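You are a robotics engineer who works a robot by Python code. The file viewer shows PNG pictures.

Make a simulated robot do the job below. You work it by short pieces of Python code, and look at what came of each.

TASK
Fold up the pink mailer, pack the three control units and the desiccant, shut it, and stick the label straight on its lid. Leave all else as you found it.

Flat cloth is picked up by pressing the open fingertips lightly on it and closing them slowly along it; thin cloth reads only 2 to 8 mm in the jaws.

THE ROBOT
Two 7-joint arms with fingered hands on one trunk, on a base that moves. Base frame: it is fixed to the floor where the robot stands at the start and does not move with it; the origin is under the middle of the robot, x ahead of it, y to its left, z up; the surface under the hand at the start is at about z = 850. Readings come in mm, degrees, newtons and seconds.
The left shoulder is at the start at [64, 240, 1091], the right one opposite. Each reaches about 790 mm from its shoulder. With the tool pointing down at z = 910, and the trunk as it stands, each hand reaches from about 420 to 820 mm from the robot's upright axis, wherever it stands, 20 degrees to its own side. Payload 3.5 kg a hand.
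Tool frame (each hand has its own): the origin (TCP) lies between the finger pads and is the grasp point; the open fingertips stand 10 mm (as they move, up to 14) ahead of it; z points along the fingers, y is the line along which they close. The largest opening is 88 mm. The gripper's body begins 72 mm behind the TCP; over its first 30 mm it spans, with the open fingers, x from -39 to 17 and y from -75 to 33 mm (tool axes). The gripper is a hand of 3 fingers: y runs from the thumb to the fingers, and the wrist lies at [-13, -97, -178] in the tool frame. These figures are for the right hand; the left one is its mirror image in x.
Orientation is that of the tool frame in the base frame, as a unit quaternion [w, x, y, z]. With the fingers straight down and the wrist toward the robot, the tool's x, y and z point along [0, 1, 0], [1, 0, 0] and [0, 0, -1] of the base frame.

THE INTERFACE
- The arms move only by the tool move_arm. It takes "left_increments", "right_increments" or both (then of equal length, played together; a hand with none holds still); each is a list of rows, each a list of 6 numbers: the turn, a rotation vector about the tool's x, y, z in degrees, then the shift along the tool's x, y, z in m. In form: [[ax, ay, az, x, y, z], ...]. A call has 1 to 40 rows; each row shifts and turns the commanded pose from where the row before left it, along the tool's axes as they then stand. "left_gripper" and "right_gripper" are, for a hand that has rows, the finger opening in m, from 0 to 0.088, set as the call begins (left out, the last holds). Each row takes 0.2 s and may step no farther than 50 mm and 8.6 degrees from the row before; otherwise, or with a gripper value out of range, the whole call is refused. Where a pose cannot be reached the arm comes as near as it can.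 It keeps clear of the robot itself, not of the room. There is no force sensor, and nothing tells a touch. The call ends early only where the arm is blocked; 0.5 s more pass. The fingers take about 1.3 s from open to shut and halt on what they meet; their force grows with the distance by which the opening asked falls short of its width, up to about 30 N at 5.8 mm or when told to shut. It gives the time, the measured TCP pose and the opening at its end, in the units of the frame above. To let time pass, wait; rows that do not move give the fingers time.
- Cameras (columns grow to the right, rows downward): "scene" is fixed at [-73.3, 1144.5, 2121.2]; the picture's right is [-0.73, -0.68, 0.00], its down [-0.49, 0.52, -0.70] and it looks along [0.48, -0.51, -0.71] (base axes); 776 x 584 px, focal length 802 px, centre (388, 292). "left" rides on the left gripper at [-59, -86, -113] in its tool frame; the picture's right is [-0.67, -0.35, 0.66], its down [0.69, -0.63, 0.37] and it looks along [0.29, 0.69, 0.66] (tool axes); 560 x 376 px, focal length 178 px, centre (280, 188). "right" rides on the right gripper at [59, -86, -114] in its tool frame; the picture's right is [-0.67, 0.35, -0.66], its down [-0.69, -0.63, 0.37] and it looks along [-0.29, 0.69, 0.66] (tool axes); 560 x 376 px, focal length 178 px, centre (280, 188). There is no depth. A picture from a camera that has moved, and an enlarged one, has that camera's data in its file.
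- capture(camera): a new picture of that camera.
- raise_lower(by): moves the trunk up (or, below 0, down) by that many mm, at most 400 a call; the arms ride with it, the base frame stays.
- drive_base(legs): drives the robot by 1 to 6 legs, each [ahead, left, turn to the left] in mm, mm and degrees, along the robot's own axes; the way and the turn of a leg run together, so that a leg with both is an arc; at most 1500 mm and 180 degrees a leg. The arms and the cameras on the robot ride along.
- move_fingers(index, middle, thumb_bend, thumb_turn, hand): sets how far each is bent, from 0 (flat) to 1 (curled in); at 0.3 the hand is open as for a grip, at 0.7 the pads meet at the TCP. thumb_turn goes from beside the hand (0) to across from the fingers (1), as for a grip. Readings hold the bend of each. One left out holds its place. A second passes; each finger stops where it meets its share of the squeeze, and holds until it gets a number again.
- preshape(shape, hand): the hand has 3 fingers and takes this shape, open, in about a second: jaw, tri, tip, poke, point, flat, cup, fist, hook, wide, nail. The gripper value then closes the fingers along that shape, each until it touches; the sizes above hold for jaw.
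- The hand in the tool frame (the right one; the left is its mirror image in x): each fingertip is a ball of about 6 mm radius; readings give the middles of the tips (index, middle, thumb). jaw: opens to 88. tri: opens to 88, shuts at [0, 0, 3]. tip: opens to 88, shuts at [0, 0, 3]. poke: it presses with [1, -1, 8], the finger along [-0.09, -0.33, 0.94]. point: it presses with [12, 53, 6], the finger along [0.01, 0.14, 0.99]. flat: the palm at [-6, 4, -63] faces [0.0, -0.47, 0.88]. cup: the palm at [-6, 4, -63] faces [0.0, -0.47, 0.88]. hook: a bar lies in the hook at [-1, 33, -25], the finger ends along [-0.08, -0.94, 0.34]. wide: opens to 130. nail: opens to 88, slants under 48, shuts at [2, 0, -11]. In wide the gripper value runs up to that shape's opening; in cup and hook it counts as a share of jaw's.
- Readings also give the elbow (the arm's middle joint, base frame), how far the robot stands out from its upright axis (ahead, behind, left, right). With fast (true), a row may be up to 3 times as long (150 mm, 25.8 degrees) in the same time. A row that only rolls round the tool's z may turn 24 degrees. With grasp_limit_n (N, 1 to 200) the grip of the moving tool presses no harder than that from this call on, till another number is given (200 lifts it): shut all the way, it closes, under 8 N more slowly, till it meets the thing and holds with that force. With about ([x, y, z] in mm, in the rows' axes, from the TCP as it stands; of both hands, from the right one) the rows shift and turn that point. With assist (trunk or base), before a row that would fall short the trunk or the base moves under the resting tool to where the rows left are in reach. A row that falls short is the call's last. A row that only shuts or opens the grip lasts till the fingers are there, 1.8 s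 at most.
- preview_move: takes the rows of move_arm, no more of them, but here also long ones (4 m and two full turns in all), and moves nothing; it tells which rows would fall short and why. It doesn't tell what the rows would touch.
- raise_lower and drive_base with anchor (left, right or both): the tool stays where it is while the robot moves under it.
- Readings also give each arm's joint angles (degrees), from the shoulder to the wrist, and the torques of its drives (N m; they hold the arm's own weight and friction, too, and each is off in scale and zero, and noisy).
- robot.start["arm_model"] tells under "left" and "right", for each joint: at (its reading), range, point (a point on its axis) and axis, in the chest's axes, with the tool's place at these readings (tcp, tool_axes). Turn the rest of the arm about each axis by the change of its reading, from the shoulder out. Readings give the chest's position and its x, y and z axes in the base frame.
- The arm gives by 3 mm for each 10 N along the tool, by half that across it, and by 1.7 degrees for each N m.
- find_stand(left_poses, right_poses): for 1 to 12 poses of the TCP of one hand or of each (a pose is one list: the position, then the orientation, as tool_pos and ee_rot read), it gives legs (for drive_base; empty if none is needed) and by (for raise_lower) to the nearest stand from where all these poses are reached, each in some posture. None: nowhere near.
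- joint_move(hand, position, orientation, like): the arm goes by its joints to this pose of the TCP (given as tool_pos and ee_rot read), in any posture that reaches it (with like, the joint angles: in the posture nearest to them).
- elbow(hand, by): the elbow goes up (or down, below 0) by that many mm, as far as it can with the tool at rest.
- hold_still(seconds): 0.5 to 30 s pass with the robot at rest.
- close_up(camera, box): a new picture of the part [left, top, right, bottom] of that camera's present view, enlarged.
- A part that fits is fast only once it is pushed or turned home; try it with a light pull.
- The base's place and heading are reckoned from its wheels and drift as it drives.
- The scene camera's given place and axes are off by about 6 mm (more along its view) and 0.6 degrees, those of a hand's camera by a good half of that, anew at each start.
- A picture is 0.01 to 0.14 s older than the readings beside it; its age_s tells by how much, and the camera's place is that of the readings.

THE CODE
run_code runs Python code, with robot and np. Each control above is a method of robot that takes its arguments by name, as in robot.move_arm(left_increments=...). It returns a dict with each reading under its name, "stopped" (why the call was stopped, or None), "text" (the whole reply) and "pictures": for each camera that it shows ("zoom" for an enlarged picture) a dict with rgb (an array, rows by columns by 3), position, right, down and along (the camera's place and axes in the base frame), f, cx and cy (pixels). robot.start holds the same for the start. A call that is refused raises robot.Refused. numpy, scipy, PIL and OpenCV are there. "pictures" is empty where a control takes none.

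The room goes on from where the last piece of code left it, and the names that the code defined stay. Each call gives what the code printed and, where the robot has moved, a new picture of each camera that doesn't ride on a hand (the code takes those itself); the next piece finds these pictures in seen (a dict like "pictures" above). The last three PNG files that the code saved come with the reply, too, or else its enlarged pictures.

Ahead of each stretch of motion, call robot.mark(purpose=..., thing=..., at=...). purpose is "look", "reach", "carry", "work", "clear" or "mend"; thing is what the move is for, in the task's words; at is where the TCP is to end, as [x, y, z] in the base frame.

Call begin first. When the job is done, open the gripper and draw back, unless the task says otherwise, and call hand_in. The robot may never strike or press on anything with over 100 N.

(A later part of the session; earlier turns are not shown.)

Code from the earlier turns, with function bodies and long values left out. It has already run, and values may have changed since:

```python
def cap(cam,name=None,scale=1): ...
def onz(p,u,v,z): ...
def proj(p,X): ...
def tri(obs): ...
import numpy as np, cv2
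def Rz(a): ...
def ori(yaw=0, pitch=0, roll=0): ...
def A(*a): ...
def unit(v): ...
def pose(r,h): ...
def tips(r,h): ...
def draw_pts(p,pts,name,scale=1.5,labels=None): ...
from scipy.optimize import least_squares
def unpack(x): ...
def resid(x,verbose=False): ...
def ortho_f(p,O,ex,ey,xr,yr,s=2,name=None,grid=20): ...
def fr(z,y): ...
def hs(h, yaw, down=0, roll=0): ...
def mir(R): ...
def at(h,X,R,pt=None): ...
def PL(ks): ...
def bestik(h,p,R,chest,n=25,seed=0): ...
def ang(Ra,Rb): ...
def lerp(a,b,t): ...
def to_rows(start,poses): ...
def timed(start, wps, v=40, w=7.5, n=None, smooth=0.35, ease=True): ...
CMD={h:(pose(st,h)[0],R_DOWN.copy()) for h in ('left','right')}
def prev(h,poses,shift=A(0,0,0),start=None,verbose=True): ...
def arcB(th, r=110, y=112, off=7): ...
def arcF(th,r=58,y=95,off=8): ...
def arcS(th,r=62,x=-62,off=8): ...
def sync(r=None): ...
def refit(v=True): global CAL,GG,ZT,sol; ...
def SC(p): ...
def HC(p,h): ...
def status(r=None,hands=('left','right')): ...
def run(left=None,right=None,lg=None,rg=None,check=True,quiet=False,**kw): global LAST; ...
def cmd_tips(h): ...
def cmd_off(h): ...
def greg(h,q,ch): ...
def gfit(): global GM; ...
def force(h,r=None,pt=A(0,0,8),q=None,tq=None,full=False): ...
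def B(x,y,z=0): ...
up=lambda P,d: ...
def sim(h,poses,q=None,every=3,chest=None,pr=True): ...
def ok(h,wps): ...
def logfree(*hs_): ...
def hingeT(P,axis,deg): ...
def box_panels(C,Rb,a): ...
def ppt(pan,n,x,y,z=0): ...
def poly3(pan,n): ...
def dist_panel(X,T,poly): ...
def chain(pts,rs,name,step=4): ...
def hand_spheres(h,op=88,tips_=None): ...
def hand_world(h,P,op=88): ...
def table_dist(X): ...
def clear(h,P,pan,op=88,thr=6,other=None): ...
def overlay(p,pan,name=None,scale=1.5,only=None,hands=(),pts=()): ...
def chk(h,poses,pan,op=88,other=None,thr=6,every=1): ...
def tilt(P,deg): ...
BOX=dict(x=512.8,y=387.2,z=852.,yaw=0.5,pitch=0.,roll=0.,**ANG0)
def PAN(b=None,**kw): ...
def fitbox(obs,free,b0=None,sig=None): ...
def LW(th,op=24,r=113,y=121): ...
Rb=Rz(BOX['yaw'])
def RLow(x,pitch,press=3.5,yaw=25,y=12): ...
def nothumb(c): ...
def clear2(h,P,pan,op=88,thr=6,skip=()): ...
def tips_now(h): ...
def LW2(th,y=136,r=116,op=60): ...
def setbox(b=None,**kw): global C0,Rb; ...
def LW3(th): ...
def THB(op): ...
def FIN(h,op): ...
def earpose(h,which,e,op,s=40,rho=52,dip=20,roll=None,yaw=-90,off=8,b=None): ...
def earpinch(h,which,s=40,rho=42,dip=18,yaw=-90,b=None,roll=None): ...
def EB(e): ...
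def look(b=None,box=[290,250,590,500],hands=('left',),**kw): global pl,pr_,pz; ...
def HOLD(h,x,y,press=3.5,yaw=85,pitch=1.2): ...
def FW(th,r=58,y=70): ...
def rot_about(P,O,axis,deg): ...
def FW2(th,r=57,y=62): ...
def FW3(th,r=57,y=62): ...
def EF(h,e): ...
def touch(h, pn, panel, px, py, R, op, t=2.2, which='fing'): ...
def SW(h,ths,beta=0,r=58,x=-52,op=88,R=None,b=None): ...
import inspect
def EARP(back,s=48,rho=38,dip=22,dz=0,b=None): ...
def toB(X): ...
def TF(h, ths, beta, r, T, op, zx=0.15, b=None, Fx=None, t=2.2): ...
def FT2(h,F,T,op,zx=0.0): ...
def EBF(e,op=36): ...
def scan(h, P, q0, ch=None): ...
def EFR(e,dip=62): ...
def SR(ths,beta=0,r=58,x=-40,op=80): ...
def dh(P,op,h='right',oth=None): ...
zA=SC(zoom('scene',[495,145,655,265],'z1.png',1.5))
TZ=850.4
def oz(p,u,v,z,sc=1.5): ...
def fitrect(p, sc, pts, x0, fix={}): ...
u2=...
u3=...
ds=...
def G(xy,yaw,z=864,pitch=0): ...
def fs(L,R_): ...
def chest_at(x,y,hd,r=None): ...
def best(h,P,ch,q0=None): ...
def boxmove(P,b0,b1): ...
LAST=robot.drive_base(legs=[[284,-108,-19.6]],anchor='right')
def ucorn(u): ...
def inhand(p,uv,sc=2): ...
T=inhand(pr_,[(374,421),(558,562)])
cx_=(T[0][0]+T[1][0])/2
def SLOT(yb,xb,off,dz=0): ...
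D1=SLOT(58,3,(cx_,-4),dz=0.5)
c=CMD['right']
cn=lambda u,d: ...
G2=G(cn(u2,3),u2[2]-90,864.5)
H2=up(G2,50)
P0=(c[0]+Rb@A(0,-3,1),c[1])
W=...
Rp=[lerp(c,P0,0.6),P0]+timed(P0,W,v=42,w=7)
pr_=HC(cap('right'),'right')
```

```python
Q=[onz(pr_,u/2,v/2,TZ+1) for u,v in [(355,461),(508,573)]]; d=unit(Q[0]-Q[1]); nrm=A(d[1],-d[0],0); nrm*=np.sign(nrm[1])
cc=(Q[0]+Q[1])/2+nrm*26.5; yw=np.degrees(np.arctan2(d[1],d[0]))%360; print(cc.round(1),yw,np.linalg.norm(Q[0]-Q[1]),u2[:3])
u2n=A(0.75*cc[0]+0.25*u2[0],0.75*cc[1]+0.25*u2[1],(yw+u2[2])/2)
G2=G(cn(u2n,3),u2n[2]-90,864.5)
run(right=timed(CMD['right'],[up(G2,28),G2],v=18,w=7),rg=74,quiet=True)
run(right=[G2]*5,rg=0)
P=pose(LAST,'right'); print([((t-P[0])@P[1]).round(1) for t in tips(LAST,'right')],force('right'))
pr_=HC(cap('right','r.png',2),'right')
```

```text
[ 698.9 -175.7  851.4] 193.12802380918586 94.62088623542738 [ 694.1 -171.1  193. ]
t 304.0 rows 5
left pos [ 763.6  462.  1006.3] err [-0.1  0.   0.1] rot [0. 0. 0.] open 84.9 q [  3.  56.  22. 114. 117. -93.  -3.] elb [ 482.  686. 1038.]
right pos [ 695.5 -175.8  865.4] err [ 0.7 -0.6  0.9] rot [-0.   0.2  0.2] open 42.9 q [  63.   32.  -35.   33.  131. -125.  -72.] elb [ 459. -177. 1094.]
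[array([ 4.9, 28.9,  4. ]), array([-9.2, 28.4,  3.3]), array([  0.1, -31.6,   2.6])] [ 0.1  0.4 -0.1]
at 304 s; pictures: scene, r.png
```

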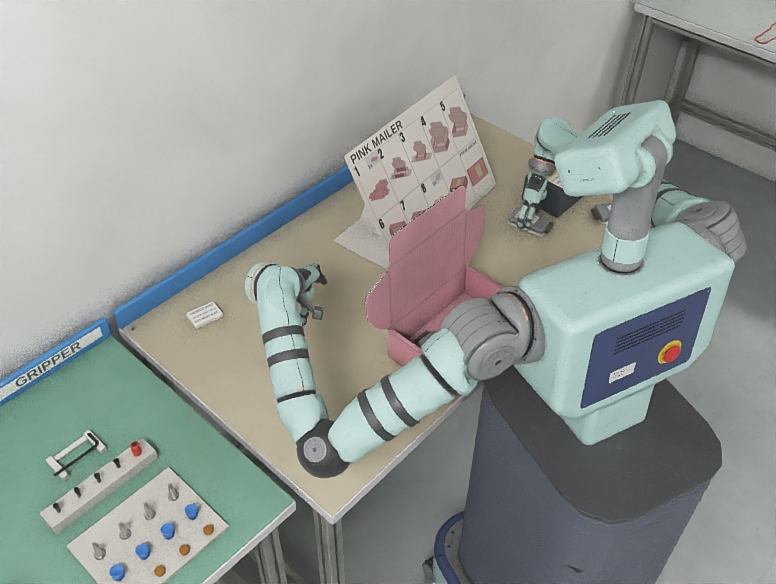

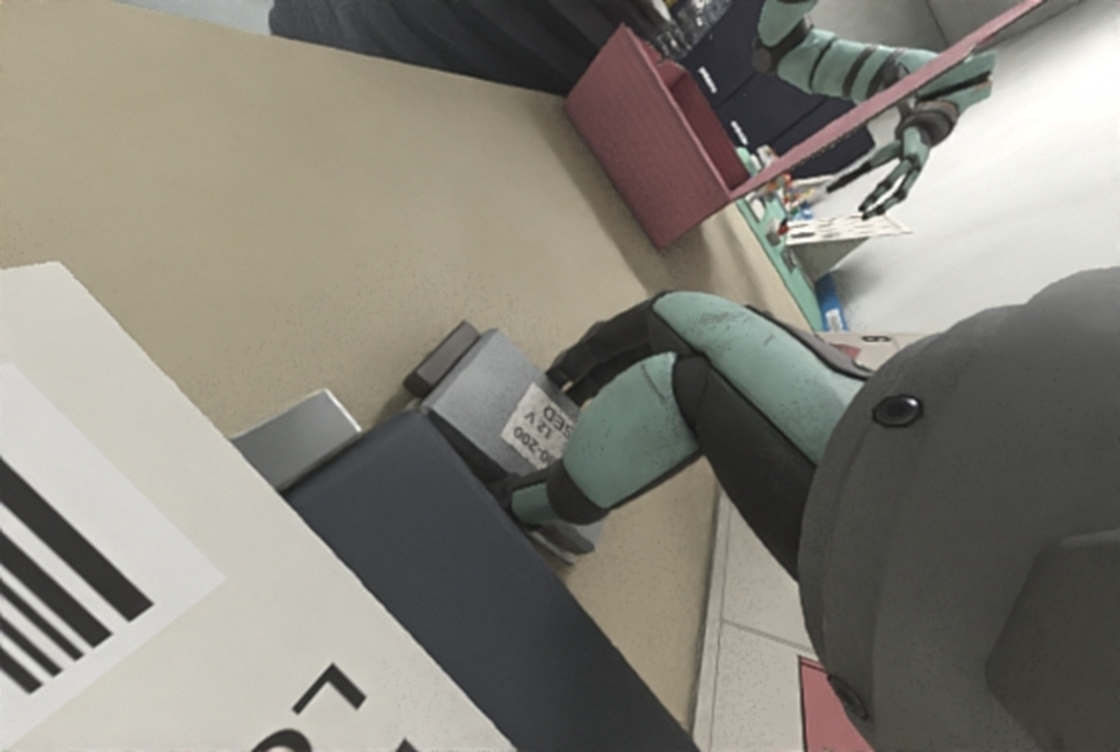

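```python
c=CMD['right']; D2=SLOT(-2,11,(-2,-1.5),dz=1)
W=[(c[0]+A(-4,6,42),c[1],24),(A(640,-90,955),lerp(c,D2,0.4)[1]),(A(598,0,970),lerp(c,D2,0.9)[1]),(B(8,-105,118),D2[1]),(D2[0]+Rb@A(0,-22,80),D2[1]),(D2[0]+Rb@A(0,-9,30),D2[1],18),(D2[0]+Rb@A(0,-7,5),D2[1],9),D2]
Rp=timed(c,W,v=38,w=7.5); print(len(Rp))
for i,P in enumerate(Rp):
    cl=[x for x in clear2('right',P,PAN(BOX),op=46,thr=10) if 'floor' not in x and 'TABLE' not in x]
    ub=[toB(P[0]+P[1]@A(sx*56,sy*28,15)) for sx in(-1,1) for sy in(-1,1)]
    print(i,toB(P[0]).round(),'unit y',round(min(u[1] for u in ub)),round(max(u[1] for u in ub)),'xmax',round(max(u[0] for u in ub)),'z',round(ub[0][2]),cl)
robot.mark(purpose='carry',thing='control unit',at=list(D2[0]))
run(right=Rp)
print(force('right'),toB(pose(LAST,'right')[0]).round(1))
pr_=HC(cap('right'),'right'); overlay(pr_,PAN(BOX),'r.png',2)
pl=HC(cap('left'),'left')
```

```text
20
0 [ 102. -411.   24.] unit y -450 -373 xmax 163 z 9 []
1 [  99. -405.   47.] unit y -443 -367 xmax 159 z 32 []
2 [  88. -387.   67.] unit y -424 -349 xmax 148 z 52 []
3 [  70. -358.   84.] unit y -394 -322 xmax 130 z 69 []
4 [  54. -329.   99.] unit y -363 -294 xmax 113 z 84 []
5 [  38. -296.  108.] unit y -329 -263 xmax 96 z 93 []
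6 [  24. -262.  114.] unit y -293 -231 xmax 81 z 99 []
7 [  13. -227.  117.] unit y -256 -197 xmax 70 z 102 []
8 [  11. -190.  118.] unit y -218 -161 xmax 67 z 103 []
9 [   9. -152.  118.] unit y -181 -124 xmax 66 z 103 []
10 [   8. -115.  117.] unit y -143 -87 xmax 65 z 102 []
11 [  8. -78. 111.] unit y -106 -50 xmax 64 z 96 []
12 [  9. -43. 100.] unit y -71 -15 xmax 65 z 85 []
13 [  9. -22.  87.] unit y -50 6 xmax 65 z 72 []
14 [  9. -16.  70.] unit y -44 12 xmax 65 z 55 []
15 [  9. -12.  53.] unit y -40 16 xmax 65 z 38 []
16 [ 9. -9. 40.] unit y -37 19 xmax 65 z 25 []
17 [ 9. -8. 31.] unit y -36 20 xmax 65 z 16 []
18 [ 9. -6. 22.] unit y -34 22 xmax 65 z 7 []
19 [ 9. -1. 15.] unit y -29 28 xmax 65 z 0 []
t 308.3 rows 20
left pos [ 763.2  461.6 1006.9] err [-0.5 -0.4  0.7] rot [ 0.1 -0.1  0. ] open 84.9 q [  3.  56.  22. 114. 117. -93.  -3.] elb [ 480.  688. 1040.]
right pos [589.4 233.5 871. ] err [ 1.2 -0.5  4. ] rot [ 0.6 -0.2 -0.2] open 42.0 q [ 47.  13. -55. 100.  91. -90.  -8.] elb [427. -86. 988.]
[ 0.3 -1.5 11.2] [10.2 -1.1 19. ]
at 308 s; pictures: scene, r.png
```

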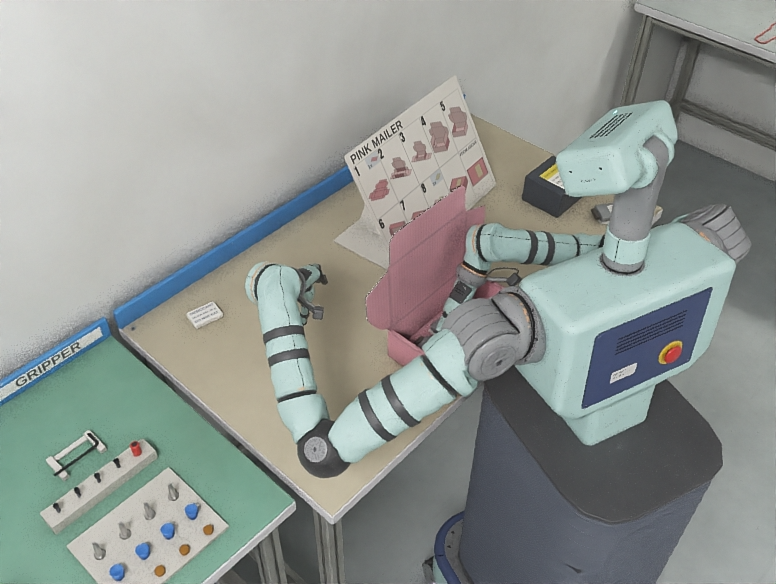

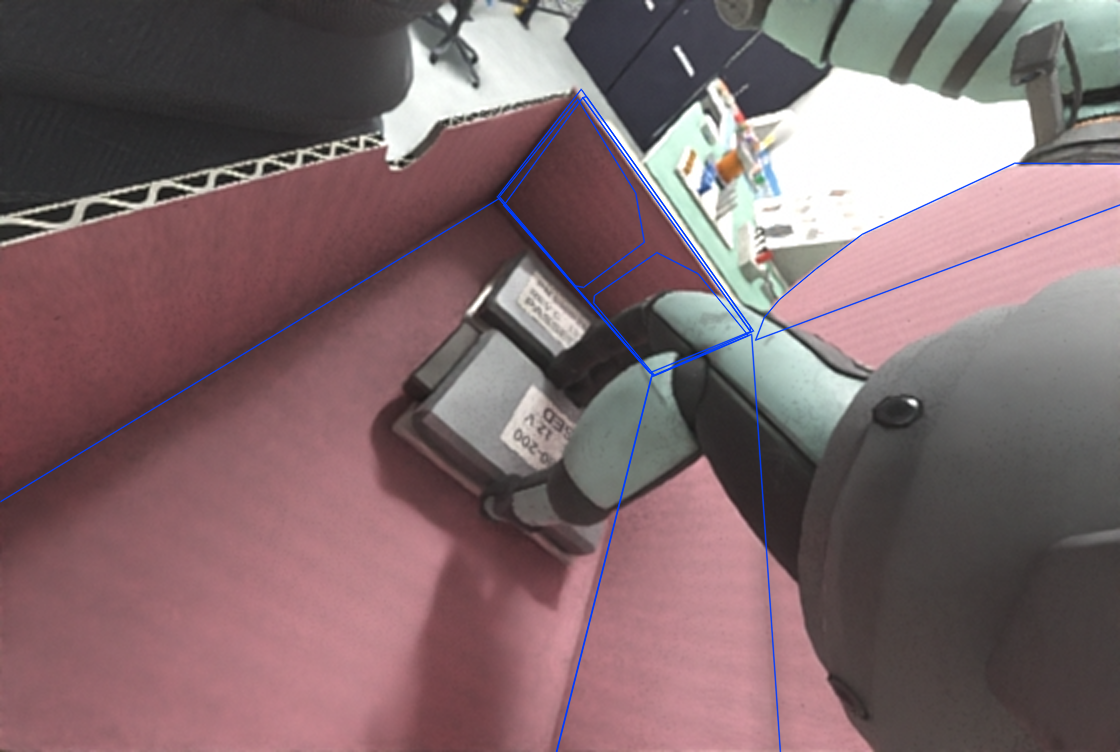

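```python
c=CMD['right']
Rp=[(c[0]+Rb@A(0,dy,dz),c[1]) for dy,dz in ((-3,4),(-8,3),(-8,0.5),(-3,0.5),(3,0.5))]
robot.mark(purpose='mend',thing='control unit',at=list(Rp[-1][0]))
run(right=Rp)
print(force('right'),toB(pose(LAST,'right')[0]).round(1))
pr_=HC(cap('right'),'right'); overlay(pr_,PAN(BOX),'r.png',2)
```

```text
t 309.7 rows 5
left pos [ 764.6  463.2 1006.9] err [0.9 1.2 0.7] rot [0. 0. 0.] open 84.9 q [  3.  56.  22. 114. 117. -93.  -3.] elb [ 480.  688. 1040.]
right pos [588.3 236.  867.4] err [ 0.2 -1.  -0.1] rot [-0.3 -0.  -0.1] open 41.9 q [ 47.  13. -56. 100.  91. -90.  -8.] elb [432. -88. 989.]
[ 0.5 -1.2  2.8] [ 9.2  1.5 15.4]
at 310 s; pictures: scene, r.png
```

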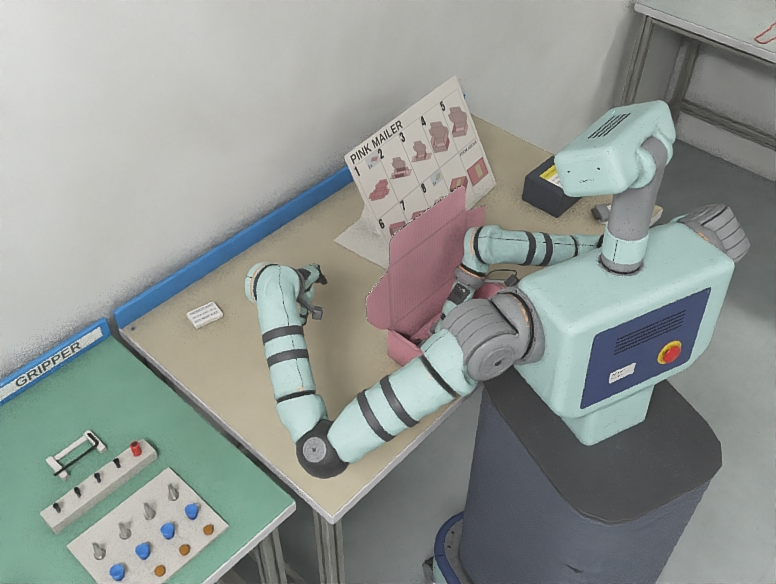

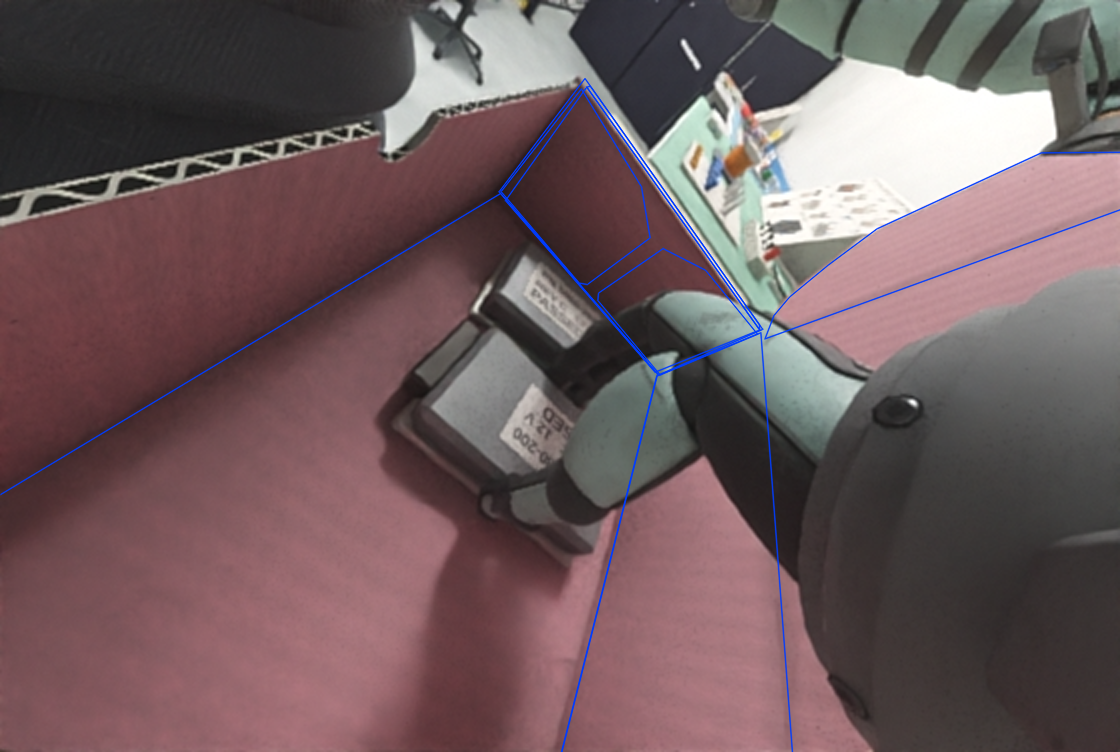

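```python
c=CMD['right']; u3n=A(u3[0]+2,u3[1]-3,u3[2])
G3=G(cn(u3n,3),u3n[2]-90,864.5); H3=up(G3,45)
P0=(c[0]+Rb@A(0,-1,1),c[1])
W=[(P0[0]+Rb@A(0,-3,36),c[1],22),(B(2,-40,104),c[1]),(B(-5,-170,122),lerp(c,H3,0.2)[1]),(A(535,-120,975),lerp(c,H3,0.58)[1]),(A(540,-290,955),lerp(c,H3,0.93)[1]),H3]
Rp=[lerp(c,P0,0.6),P0]+timed(P0,W,v=42,w=8); print(len(Rp))
GD=G(ds,ds[2],TZ+10.8); HD=up(GD,45)
Lp=timed(CMD['left'],[(A(900,530,965),lerp(CMD['left'],HD,0.6)[1]),HD],v=26,w=5); Lp=[CMD['left']]*(len(Rp)-len(Lp))+Lp
for i,P in enumerate(Rp):
    cl=[x for x in clear2('right',P,PAN(BOX),op=56,thr=10) if 'floor' not in x and 'TABLE' not in x]
    if cl: print(i,toB(P[0]).round(),cl)
_=sim('right',Rp+[G3],every=5); _=sim('left',Lp+[GD],every=30)
print(ok('right',Rp+[G3]),ok('left',Lp+[GD]))
```

```text
23
0 [ 48.  13. -56.  99.  91. -89.  -8.] elb [434. -85. 989.] 
5 [ 57.  26. -53. 113. 104. -91.   3.] elb [ 450. -150. 1046.] 
10 [ 40.  59. -36. 132.  97. -81.  23.] elb [ 309. -275. 1085.] 
15 [ 13.  80. -14. 133.  83. -68.  42.] elb [ 181. -299. 1144.] 
20 [  9.  80. -12. 116.  71. -70.  66.] elb [ 170. -297. 1143.] 
23 [ 15.  68. -20.  99.  59. -65.  64.] elb [ 199. -283. 1082.] 
0 [  3.  57.  22. 114. 116. -92.  -3.] elb [ 482.  688. 1040.] 
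23 [ 45.  48.  -6.  38.  69. -60.   0.] elb [ 634.  565. 1072.] 
every row is in reach every row is in reach
at 310 s; pictures: scene
```

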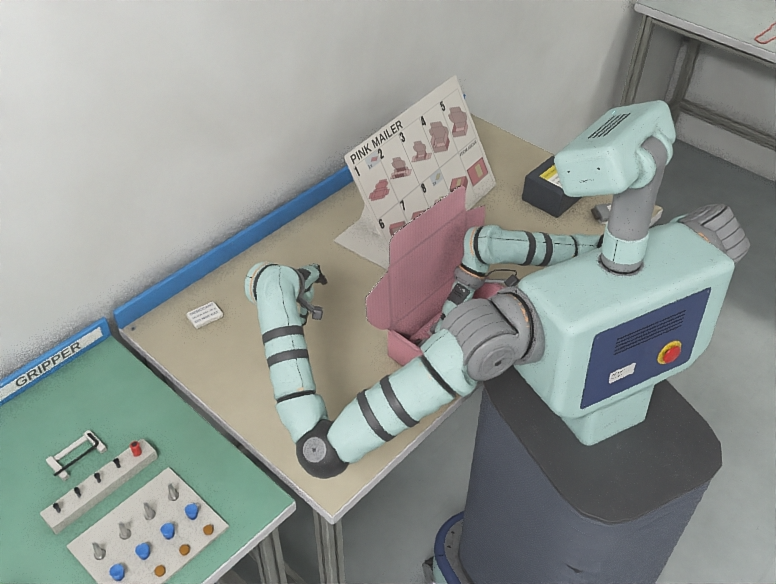

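```python
robot.mark(purpose='reach',thing='control unit and desiccant',at=list(G3[0]))
run(Lp,Rp,rg=56,lg=68)
logfree('left','right')
pr_=HC(cap('right'),'right'); draw_pts(pr_,ucorn(u3n),'r.png',2)
dcorn=lambda d,z: [A(d[0],d[1],z)+Rz(d[2])@A(sx*22,sy*31.5,0) for sx in(-1,1) for sy in (-1,1)]
pl=HC(cap('left'),'left'); draw_pts(pl,dcorn(ds,TZ+10.6),'l.png',2)
```

```text
t 317.0 rows 23
left pos [1012.8  557.9  906.3] err [ 1.6 -1.6  0.1] rot [ 0.1  0.1 -0.2] open 67.4 q [ 44.  49.   1.  47.  67. -72.   7.] elb [ 630.  570. 1073.]
right pos [ 572.5 -350.6  909. ] err [ 3.  -2.9 -0.5] rot [-0.1  0.1  0.3] open 58.1 q [ 13.  63.  -6. 103.  66. -79.  60.] elb [ 198. -274. 1067.]
at 317 s; pictures: scene, r.png, l.png
```

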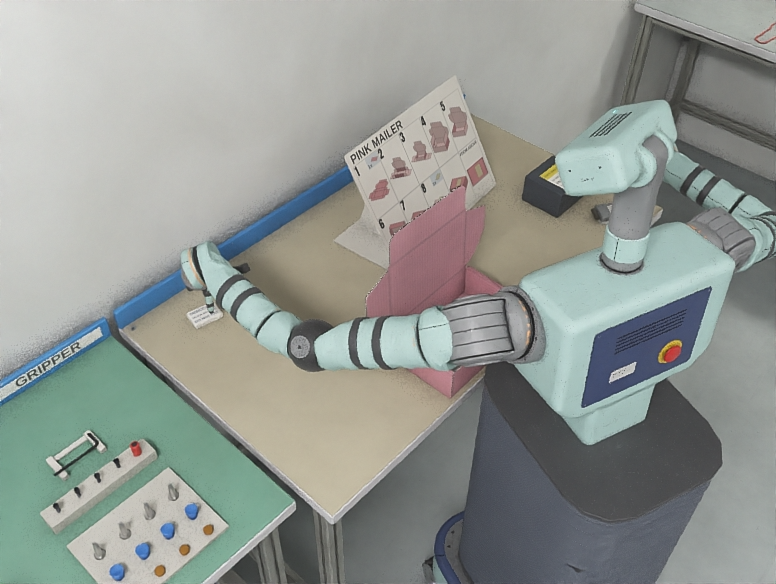

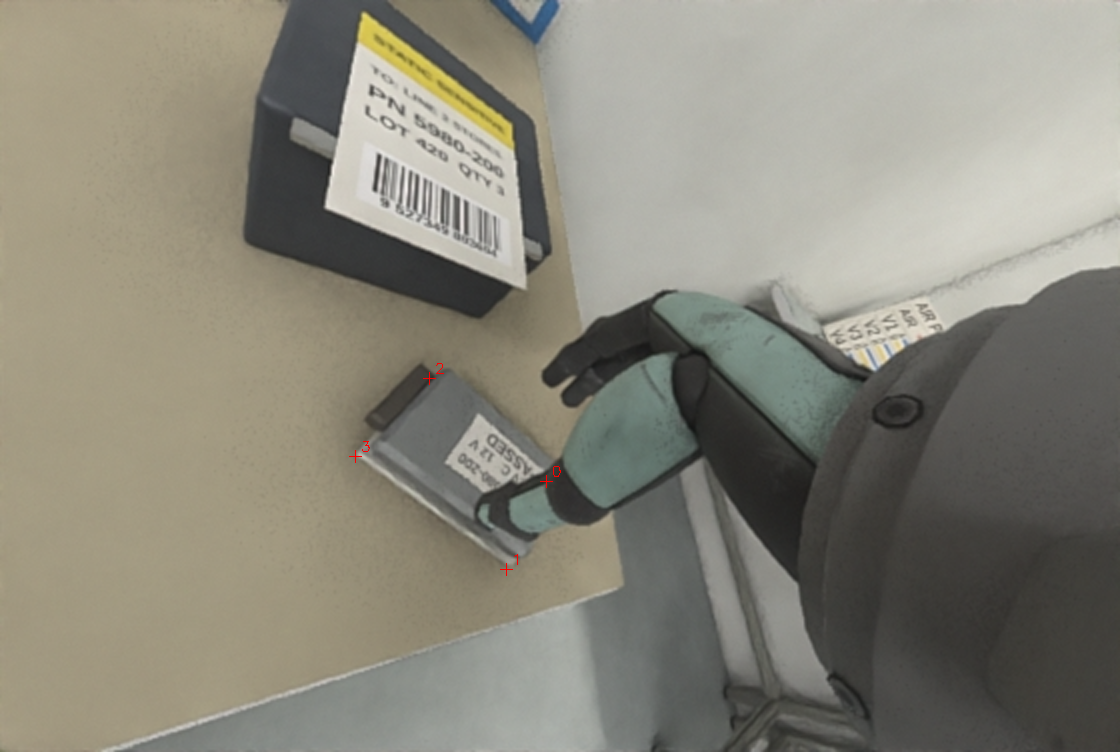

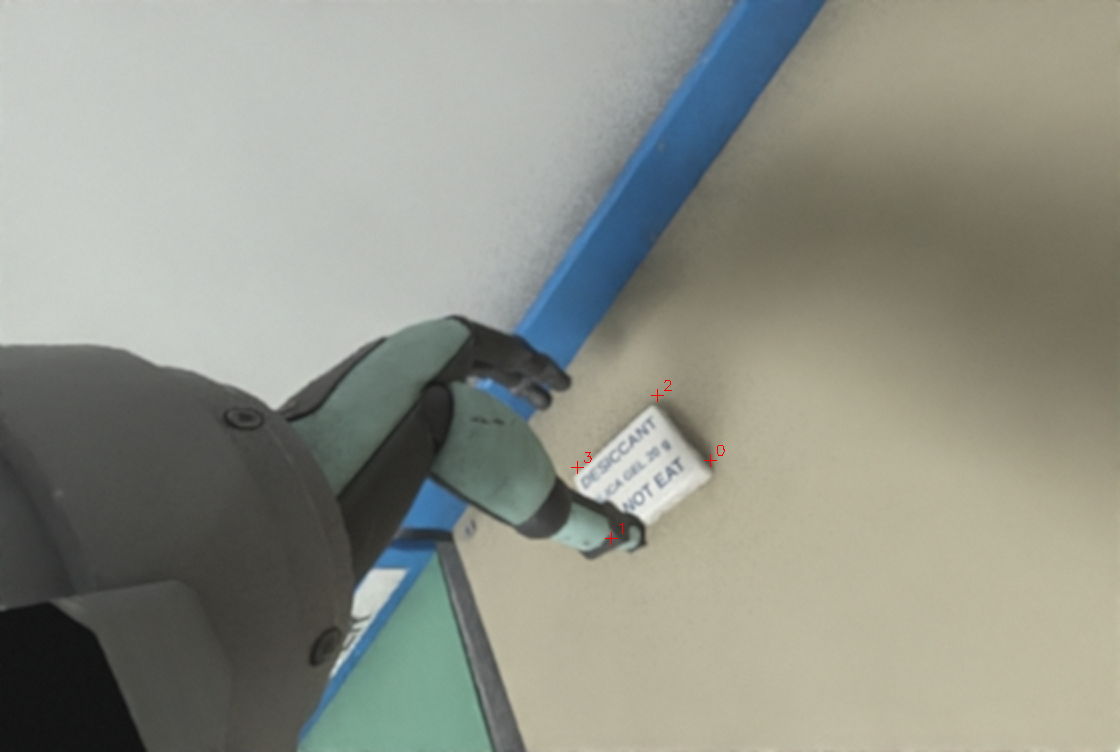

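```python
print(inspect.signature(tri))
LABPIC=pr_
def tri2(obs):
    def res(X): return np.concatenate([(proj(p,X)-A(u,v)/sc)*np.linalg.norm(X-p['position'])/p['f'] for p,sc,u,v in obs])
    s=least_squares(res,A(680,-290,925)); return s.x,s.fun
for a,b_ in (((325,209),(608,379)),((526,289),(735,273)),((362,13),(322,229)),((513,123),(453,130))):
    X,f=tri2([(pr_,2,*a),(zA,1.5,*b_)]); print(X.round(1),f.round(1))
Q=[onz(pl,u/2,v/2,TZ+10.6) for u,v in [(708,466),(655,404),(576,476)]]; cc=(Q[0]+Q[2])/2; print(cc,ds[:2])
GD=G(cc,ds[2],TZ+10.5)
G3=G((G3[0][0]+0.5,G3[0][1]+1),u3n[2]-90,864.5)
n=4
Lp=timed(CMD['left'],[up(GD,22),GD],n=n); Rp=timed(CMD['right'],[up(G3,24),G3],n=n)
run(Lp,Rp,rg=74,quiet=True)
print(force('left'),pose(LAST,'left')[0],pose(LAST,'right')[0])
run([GD]*6,[G3]*6,rg=0,lg=0,grasp_limit_n=15)
for h in('left','right'):
    P=pose(LAST,h); print([((t-P[0])@P[1]).round(1) for t in tips(LAST,h)],force(h))
pr_=HC(cap('right','r.png',2),'right'); pl=HC(cap('left','l.png',2),'left')
```

```text
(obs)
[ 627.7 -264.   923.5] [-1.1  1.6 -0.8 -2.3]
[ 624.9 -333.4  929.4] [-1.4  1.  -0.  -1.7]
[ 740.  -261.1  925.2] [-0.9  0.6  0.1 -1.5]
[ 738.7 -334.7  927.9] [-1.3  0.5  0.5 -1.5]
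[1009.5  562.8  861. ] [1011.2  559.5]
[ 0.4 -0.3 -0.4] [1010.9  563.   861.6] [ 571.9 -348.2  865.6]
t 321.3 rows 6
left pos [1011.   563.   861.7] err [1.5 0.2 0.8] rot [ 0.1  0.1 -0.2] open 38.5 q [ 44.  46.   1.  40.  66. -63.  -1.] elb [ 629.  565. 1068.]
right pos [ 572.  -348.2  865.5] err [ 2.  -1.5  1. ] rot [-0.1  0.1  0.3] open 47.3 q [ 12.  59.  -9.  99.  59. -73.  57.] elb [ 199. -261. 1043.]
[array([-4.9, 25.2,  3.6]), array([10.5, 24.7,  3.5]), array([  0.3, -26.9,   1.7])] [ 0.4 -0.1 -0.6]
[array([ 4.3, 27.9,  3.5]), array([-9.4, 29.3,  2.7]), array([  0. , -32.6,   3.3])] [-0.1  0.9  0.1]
at 321 s; pictures: scene, r.png, l.png
```

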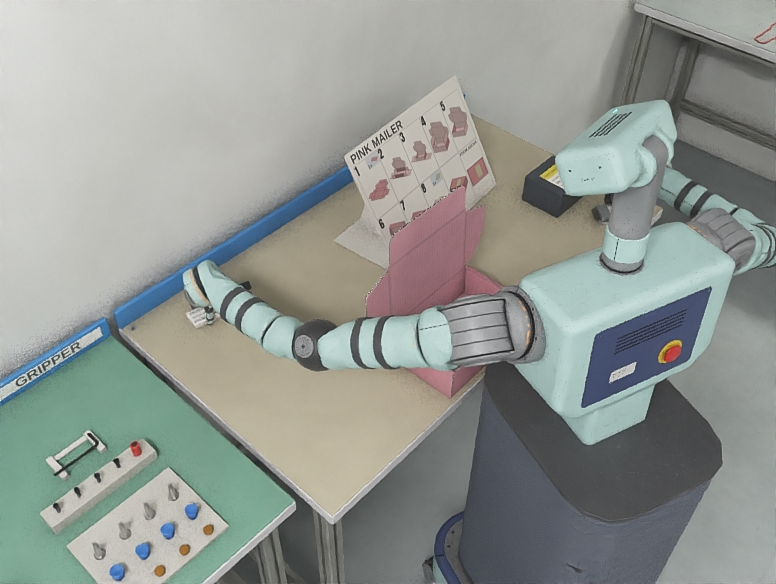

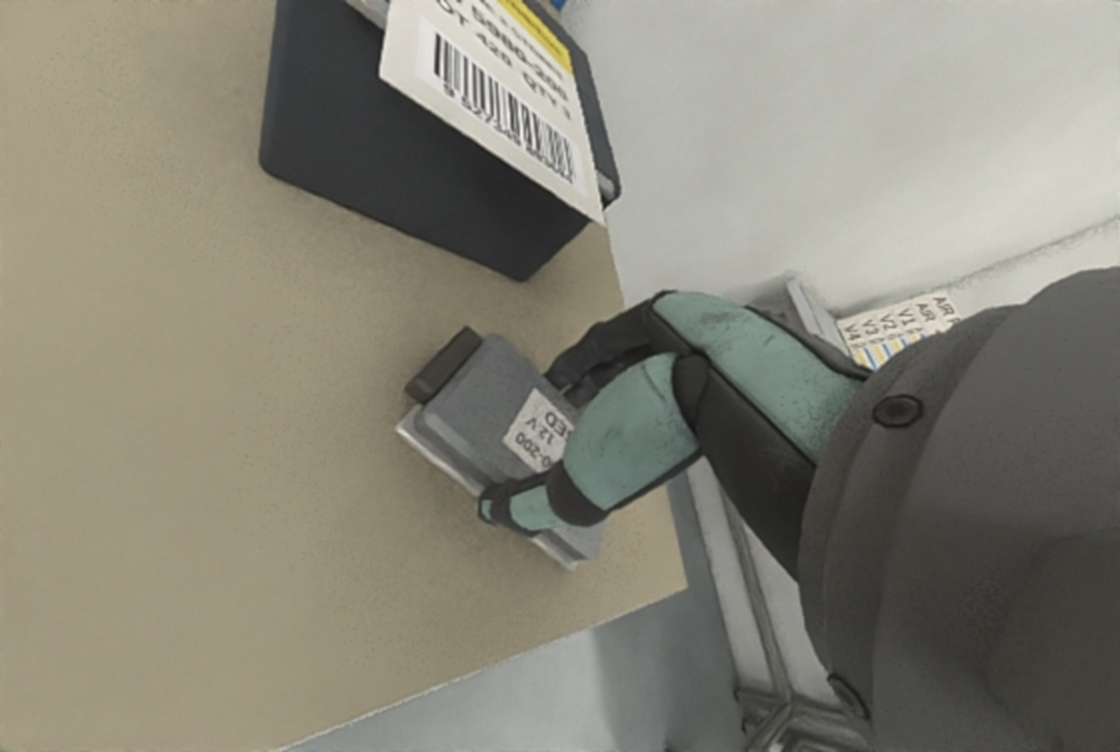

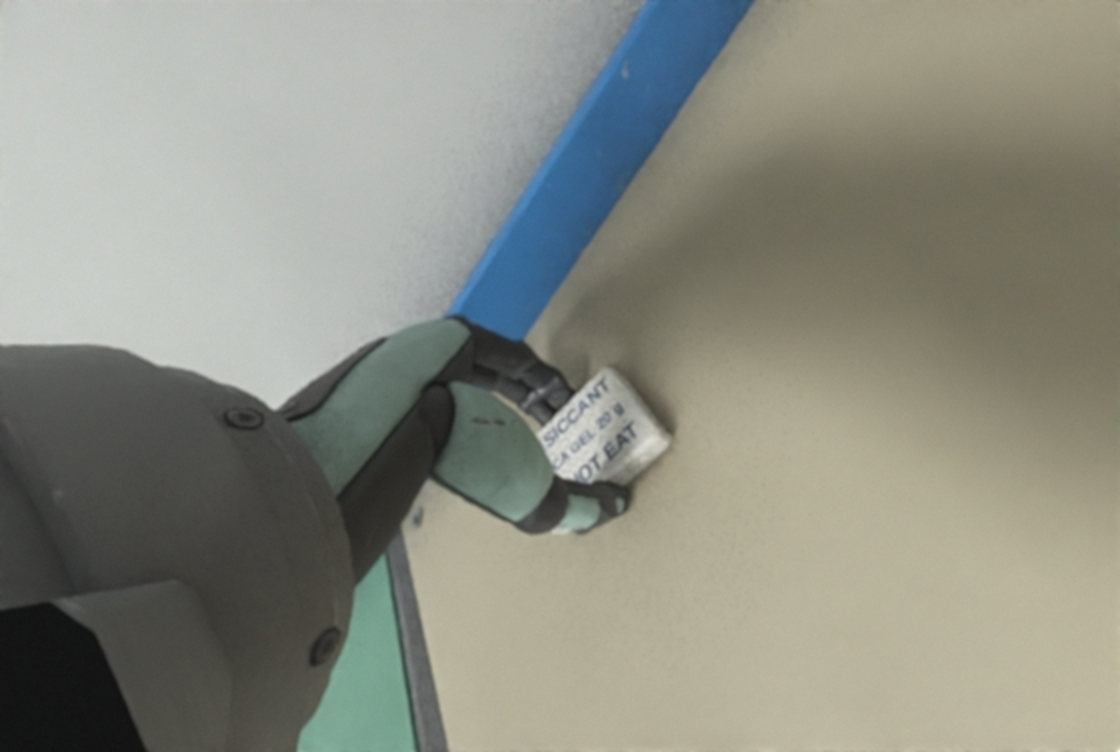

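```python
T=inhand(pr_,[(395,428),(573,570)]); cx_=(T[0][0]+T[1][0])/2
c=CMD['right']; D3=SLOT(-68.5,11,(cx_,-2),dz=1)
W=[(c[0]+A(-16,0,36),c[1],22),(A(536,-290,950),lerp(c,D3,0.17)[1]),(A(545,-110,972),lerp(c,D3,0.56)[1]),(B(0,-165,120),lerp(c,D3,0.92)[1]),(D3[0]+Rb@A(0,-14,98),D3[1]),(D3[0]+Rb@A(0,0,60),D3[1],22),(D3[0]+Rb@A(0,-1,20),D3[1],12),D3]
Rp=timed(c,W,v=38,w=8); print(len(Rp))
for i,P in enumerate(Rp):
    cl=[x for x in clear2('right',P,PAN(BOX),op=48,thr=10) if 'floor' not in x and 'TABLE' not in x]
    ub=[toB(P[0]+P[1]@A(sx*54,sy*27-2,15)) for sx in(-1,1) for sy in(-1,1)]
    if i>8: print(i,toB(P[0]).round(),'unit y',round(min(u[1] for u in ub)),round(max(u[1] for u in ub)),'z',round(ub[0][2]),cl)
cl_=CMD['left']; LW=(A(600,450,972),Rb@ori(-88)); DD=(B(8,0,20.5+10.8),Rb@ori(-90))
Lp=timed(cl_,[(cl_[0]+A(-8,0,40),cl_[1],20),(A(850,560,950),lerp(cl_,LW,0.3)[1]),(A(680,535,972),lerp(cl_,LW,0.75)[1]),LW],v=26,w=5); print(len(Lp))
L2=timed(LW,[(B(8,110,118),DD[1]),(B(8,20,100),DD[1]),(up(DD,25)[0],DD[1],18),DD],v=32,w=6)
for i,P in enumerate(Lp+L2):
    cl=[x for x in clear2('left',P,PAN(BOX),op=40,thr=14) if 'floor' not in x and 'TABLE' not in x]
    if cl: print('L',i,toB(P[0]).round(),cl)
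_=sim('left',Lp+L2,every=5); print(ok('left',Lp+L2),ok('right',Rp))
```

```text
[array([ 44.4, -28.1,  14. ]), array([-50.6, -28.2,  14.2])] len 95.0 ang -180.0
26
9 [ -48. -385.  115.] unit y -446 -325 z 100 []
10 [ -45. -356.  118.] unit y -417 -297 z 103 []
11 [ -40. -327.  120.] unit y -387 -269 z 105 []
12 [ -33. -297.  120.] unit y -355 -241 z 105 []
13 [ -25. -266.  120.] unit y -321 -214 z 105 []
14 [ -18. -236.  120.] unit y -287 -188 z 105 []
15 [ -10. -205.  120.] unit y -252 -163 z 105 []
16 [  -3. -174.  120.] unit y -215 -138 z 105 []
17 [   2. -140.  118.] unit y -176 -109 z 103 []
18 [   6. -104.  115.] unit y -136 -77 z 100 []
19 [  8. -80. 104.] unit y -110 -55 z 89 []
20 [  8. -71.  86.] unit y -100 -46 z 71 []
21 [  8. -67.  70.] unit y -96 -42 z 55 []
22 [  8. -67.  58.] unit y -96 -42 z 43 []
23 [  8. -67.  46.] unit y -96 -42 z 31 []
24 [  8. -67.  31.] unit y -96 -42 z 16 []
25 [  8. -67.  15.] unit y -96 -42 z 0 []
21
L 18 [ 54. 242. 120.] ['fL:mid0 11']
0 [ 44.  46.   1.  41.  65. -64.   1.] elb [ 630.  564. 1067.] 
5 [ 22.  54.   9.  78.  82. -83.  11.] elb [ 557.  640. 1044.] 
10 [ -1.  60.  21. 103. 103. -89.   3.] elb [ 471.  700. 1056.] 
15 [-20.  60.  32. 121. 122. -94. -11.] elb [ 396.  726. 1073.] 
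20 [-23.  64.  26. 138. 123. -88. -14.] elb [ 396.  735. 1093.] 
22 [-16.  72.  14. 142. 114. -77.  -8.] elb [ 438.  736. 1116.] ERR 4
23 [ -7.  78.   2. 142. 108. -70.  -2.] elb [ 473.  730. 1133.] ERR 19
24 [  4.  69.  -6. 142. 104. -80.   9.] elb [ 497.  705. 1088.] ERR 25
25 [ 11.  57. -11. 142. 101. -93.  18.] elb [ 514.  665. 1034.] ERR 20
26 [  16.   48.  -17.  142.   98. -101.   24.] elb [ 528.  626. 1003.] ERR 11
30 [ 16.  38. -28. 135.  82. -97.  19.] elb [514. 583. 963.] 
31 [ 15.  37. -29. 134.  79. -95.  15.] elb [505. 584. 959.] 
left hand would fall short: row 29, 30, 31, 32 (row 29: joint 1, 2 at its end (1 is at the shoulder); short by 16.0 mm and 0.0 degrees; another postur every row is in reach
at 321 s; pictures: scene
```

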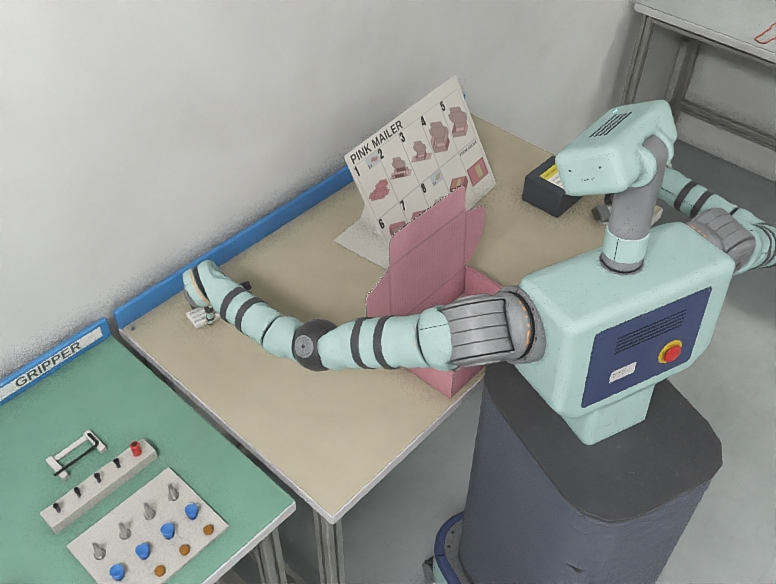

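```python
cl_=CMD['left']; LW=(A(720,520,985),ori(-8))
Lp=timed(cl_,[(cl_[0]+A(-8,0,40),cl_[1],16),(A(870,548,960),lerp(cl_,LW,0.5)[1]),LW],v=20,w=5); print(len(Lp))
for i,P in enumerate(Lp):
    cl=[x for x in clear2('left',P,PAN(BOX),op=40,thr=20) if 'floor' not in x and 'TABLE' not in x]
    if cl: print('L',i,toB(P[0]).round(),cl)
_=sim('left',Lp,every=50); print(best('left',LW,chest_at(60,234,0)))
robot.mark(purpose='carry',thing='control unit and desiccant',at=list(D3[0]))
run(Lp,Rp)
print(force('right'),toB(pose(LAST,'right')[0]).round(1))
pr_=HC(cap('right'),'right'); overlay(pr_,PAN(BOX),'r.png',2); pl=HC(cap('left','l.png',2),'left')
```

```text
19
0 [ 44.  46.   1.  40.  65. -64.   0.] elb [ 630.  563. 1068.] 
18 [-18.  66.  25. 135.  80. -91.  66.] elb [ 418.  732. 1094.] 
(0, [56, 39, -19, 68, 68, -87, 34], [356, 607, 1086])
t 327.1 rows 26
left pos [719.8 520.8 985.6] err [-0.2  0.8  0.6] rot [-0.3 -0.1 -0.1] open 37.5 q [ -14.   58.   26.  136.   82. -101.   65.] elb [ 421.  714. 1055.]
right pos [589.5 168.  871.2] err [ 0.5 -0.   4.2] rot [ 0.9 -0.6  0. ] open 48.7 q [ 44.  23. -51. 104.  98. -91. -14.] elb [ 407. -135.  991.]
[-0.  -0.8 12.1] [  8.4 -66.5  19.2]
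at 327 s; pictures: scene, r.png, l.png
```

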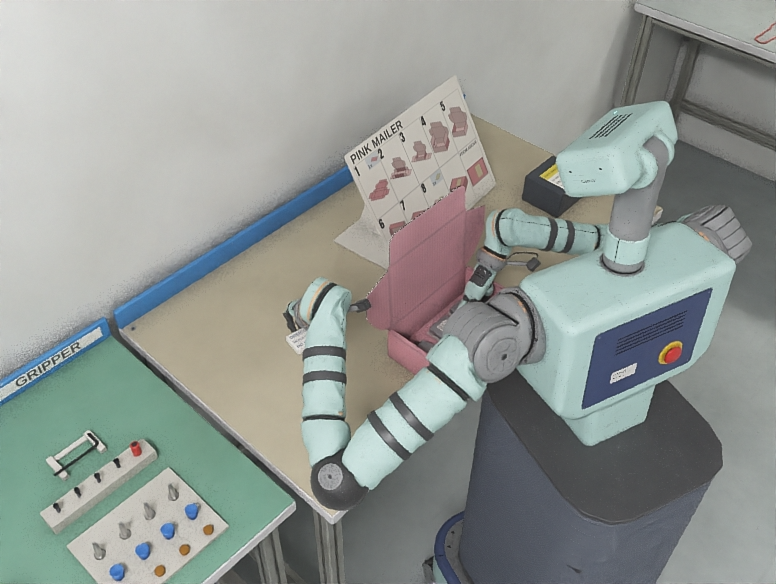

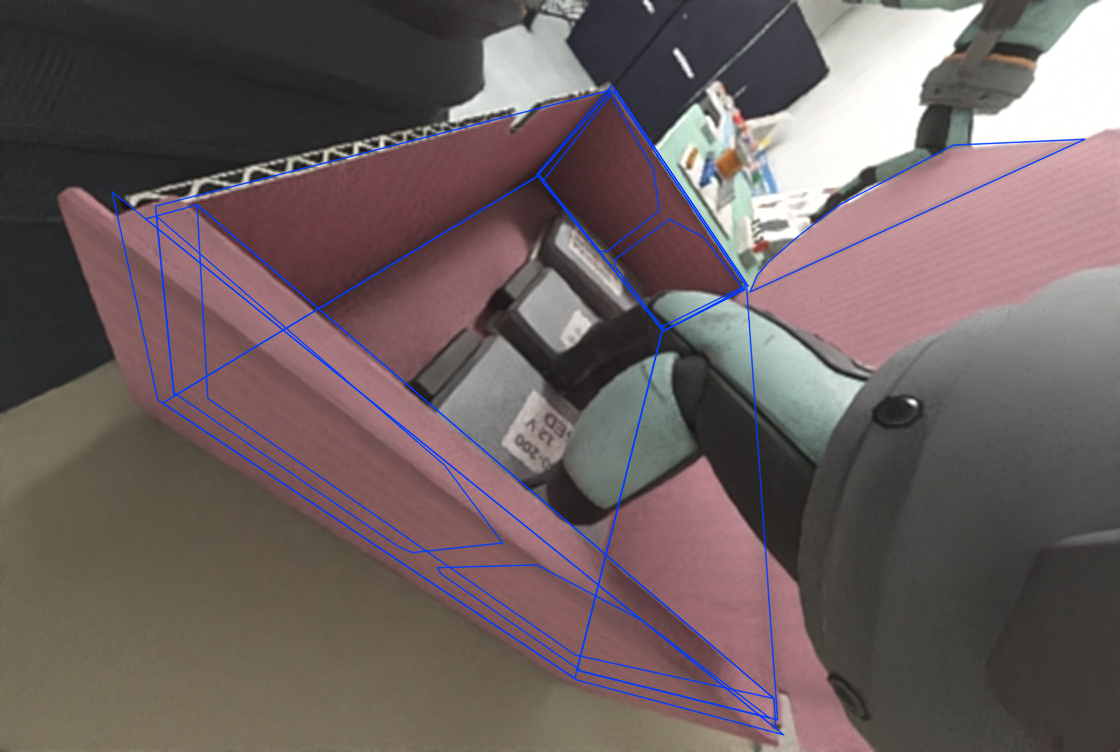

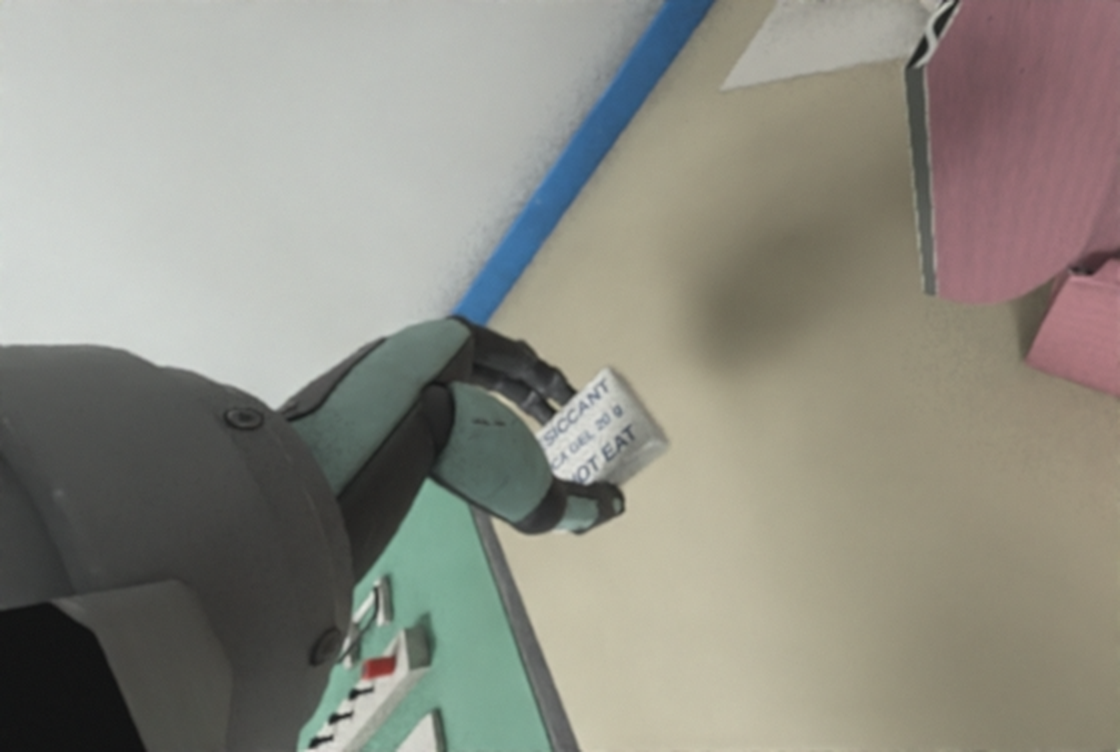

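```python
c=CMD['right']
Rp=[(c[0]+Rb@A(0,dy,dz),c[1]) for dy,dz in ((-3,4),(-6.5,3),(-6.5,0.5),(-3,0.5),(1,0.5))]
robot.mark(purpose='mend',thing='control unit',at=list(Rp[-1][0]))
run(right=Rp)
print(force('right'),toB(pose(LAST,'right')[0]).round(1))
pr_=HC(cap('right'),'right'); overlay(pr_,PAN(BOX),'r.png',2)
```

```text
t 328.6 rows 5
left pos [720.2 521.1 985.6] err [0.2 1.1 0.6] rot [-0.3 -0.1 -0.1] open 37.3 q [ -14.   58.   26.  136.   82. -101.   65.] elb [ 417.  716. 1053.]
right pos [588.7 167.2 867.9] err [-0.3 -1.8  0.4] rot [-0.3 -0.2  0. ] open 48.4 q [ 45.  22. -52. 104.  97. -91. -13.] elb [ 411. -134.  994.]
[ 0.  -0.9  1.3] [  7.5 -67.3  15.9]
at 329 s; pictures: scene, r.png
```

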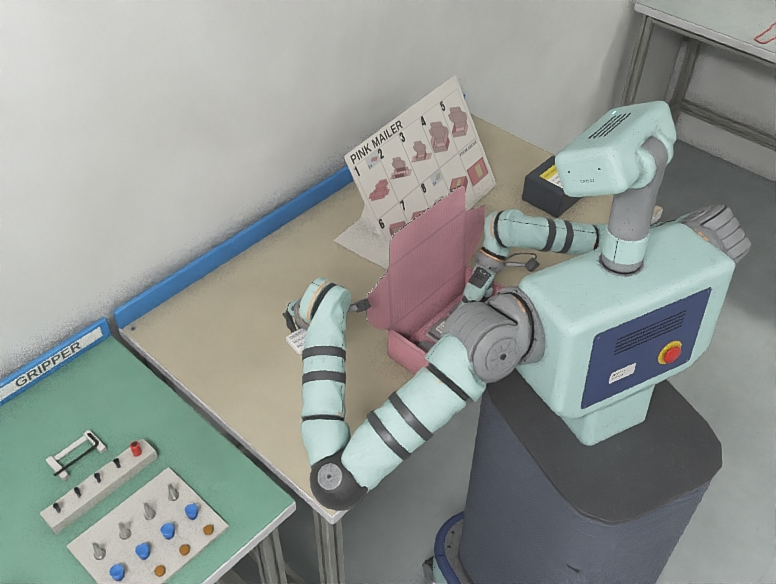

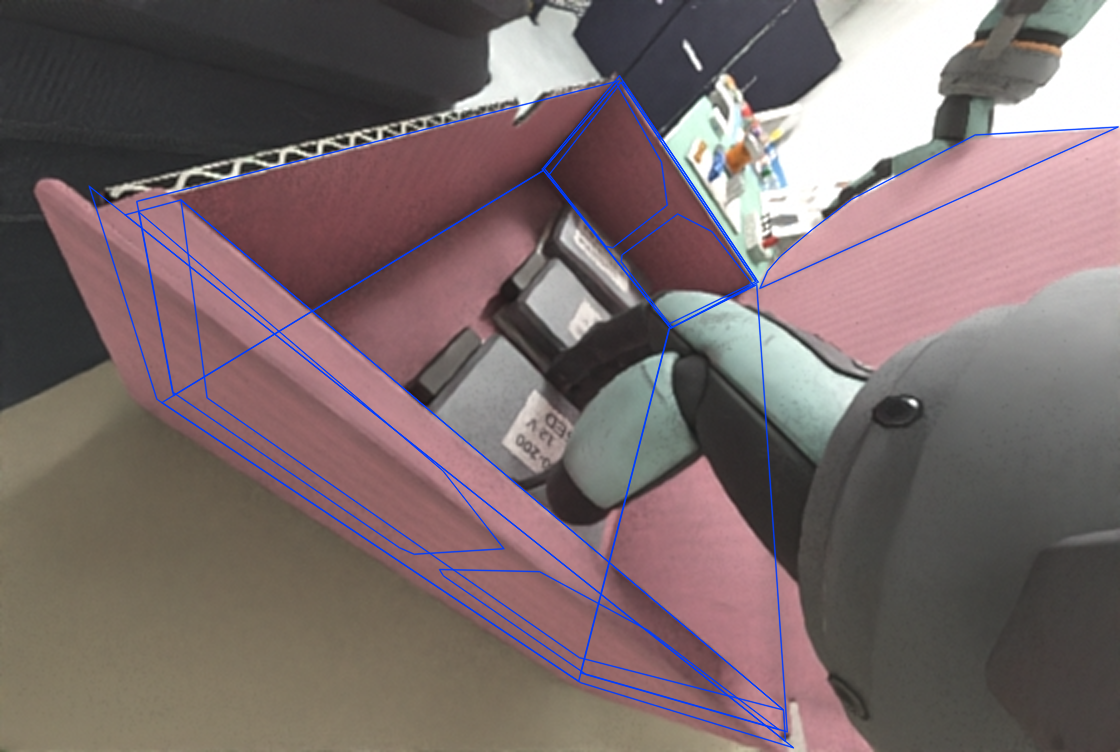

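```python
c=CMD['right']; RW=(B(92,-30,352),Rb@ori(0,8))
P0=(c[0]+Rb@A(0,-1.5,1),c[1])
W=[(P0[0]+Rb@A(0,0,36),c[1],22),(B(2,-66,120),lerp(c,RW,0.08)[1]),(B(-5,-58,240),lerp(c,RW,0.5)[1]),(B(20,-42,338),lerp(c,RW,0.85)[1]),RW]
Rp=[lerp(c,P0,0.6),P0]+timed(P0,W,v=42,w=8); print(len(Rp))
for i,P in enumerate(Rp):
    cl=[x for x in clear2('right',P,PAN(BOX),op=56,thr=14) if 'floor' not in x and 'TABLE' not in x]
    if cl: print(i,toB(P[0]).round(),cl)
_=sim('right',Rp,every=4); print(best('right',RW,chest_at(60,234,0))); print(ok('right',Rp))
```

```text
17
0 [  8. -66.  16.] ['iR:thb0 10']
1 [  8. -67.  16.] ['tR:thb0 14', 'iR:thb0 10']
2 [  8. -67.  27.] ['tR:thb0 12', 'iR:thb0 10']
3 [  7. -67.  51.] ['tR:thb1 11', 'iR:thb1 10']
0 [ 46.  22. -52. 103.  98. -91. -14.] elb [ 411. -134.  993.] 
4 [ 54.  27. -52. 111. 103. -90.  -0.] elb [ 437. -156. 1036.] 
8 [ 69.  35. -51. 128.  94. -90.  47.] elb [ 468. -182. 1121.] 
12 [ 97.  38. -57. 130.  98. -99.  97.] elb [ 495. -159. 1265.] 
16 [ 118.   31.  -69.  107.  103. -102.  116.] elb [ 496.  -91. 1354.] 
(0, [90, 24, -37, 75, 78, -119, 88], [419, -14, 1215])
every row is in reach
at 329 s; pictures: scene
```

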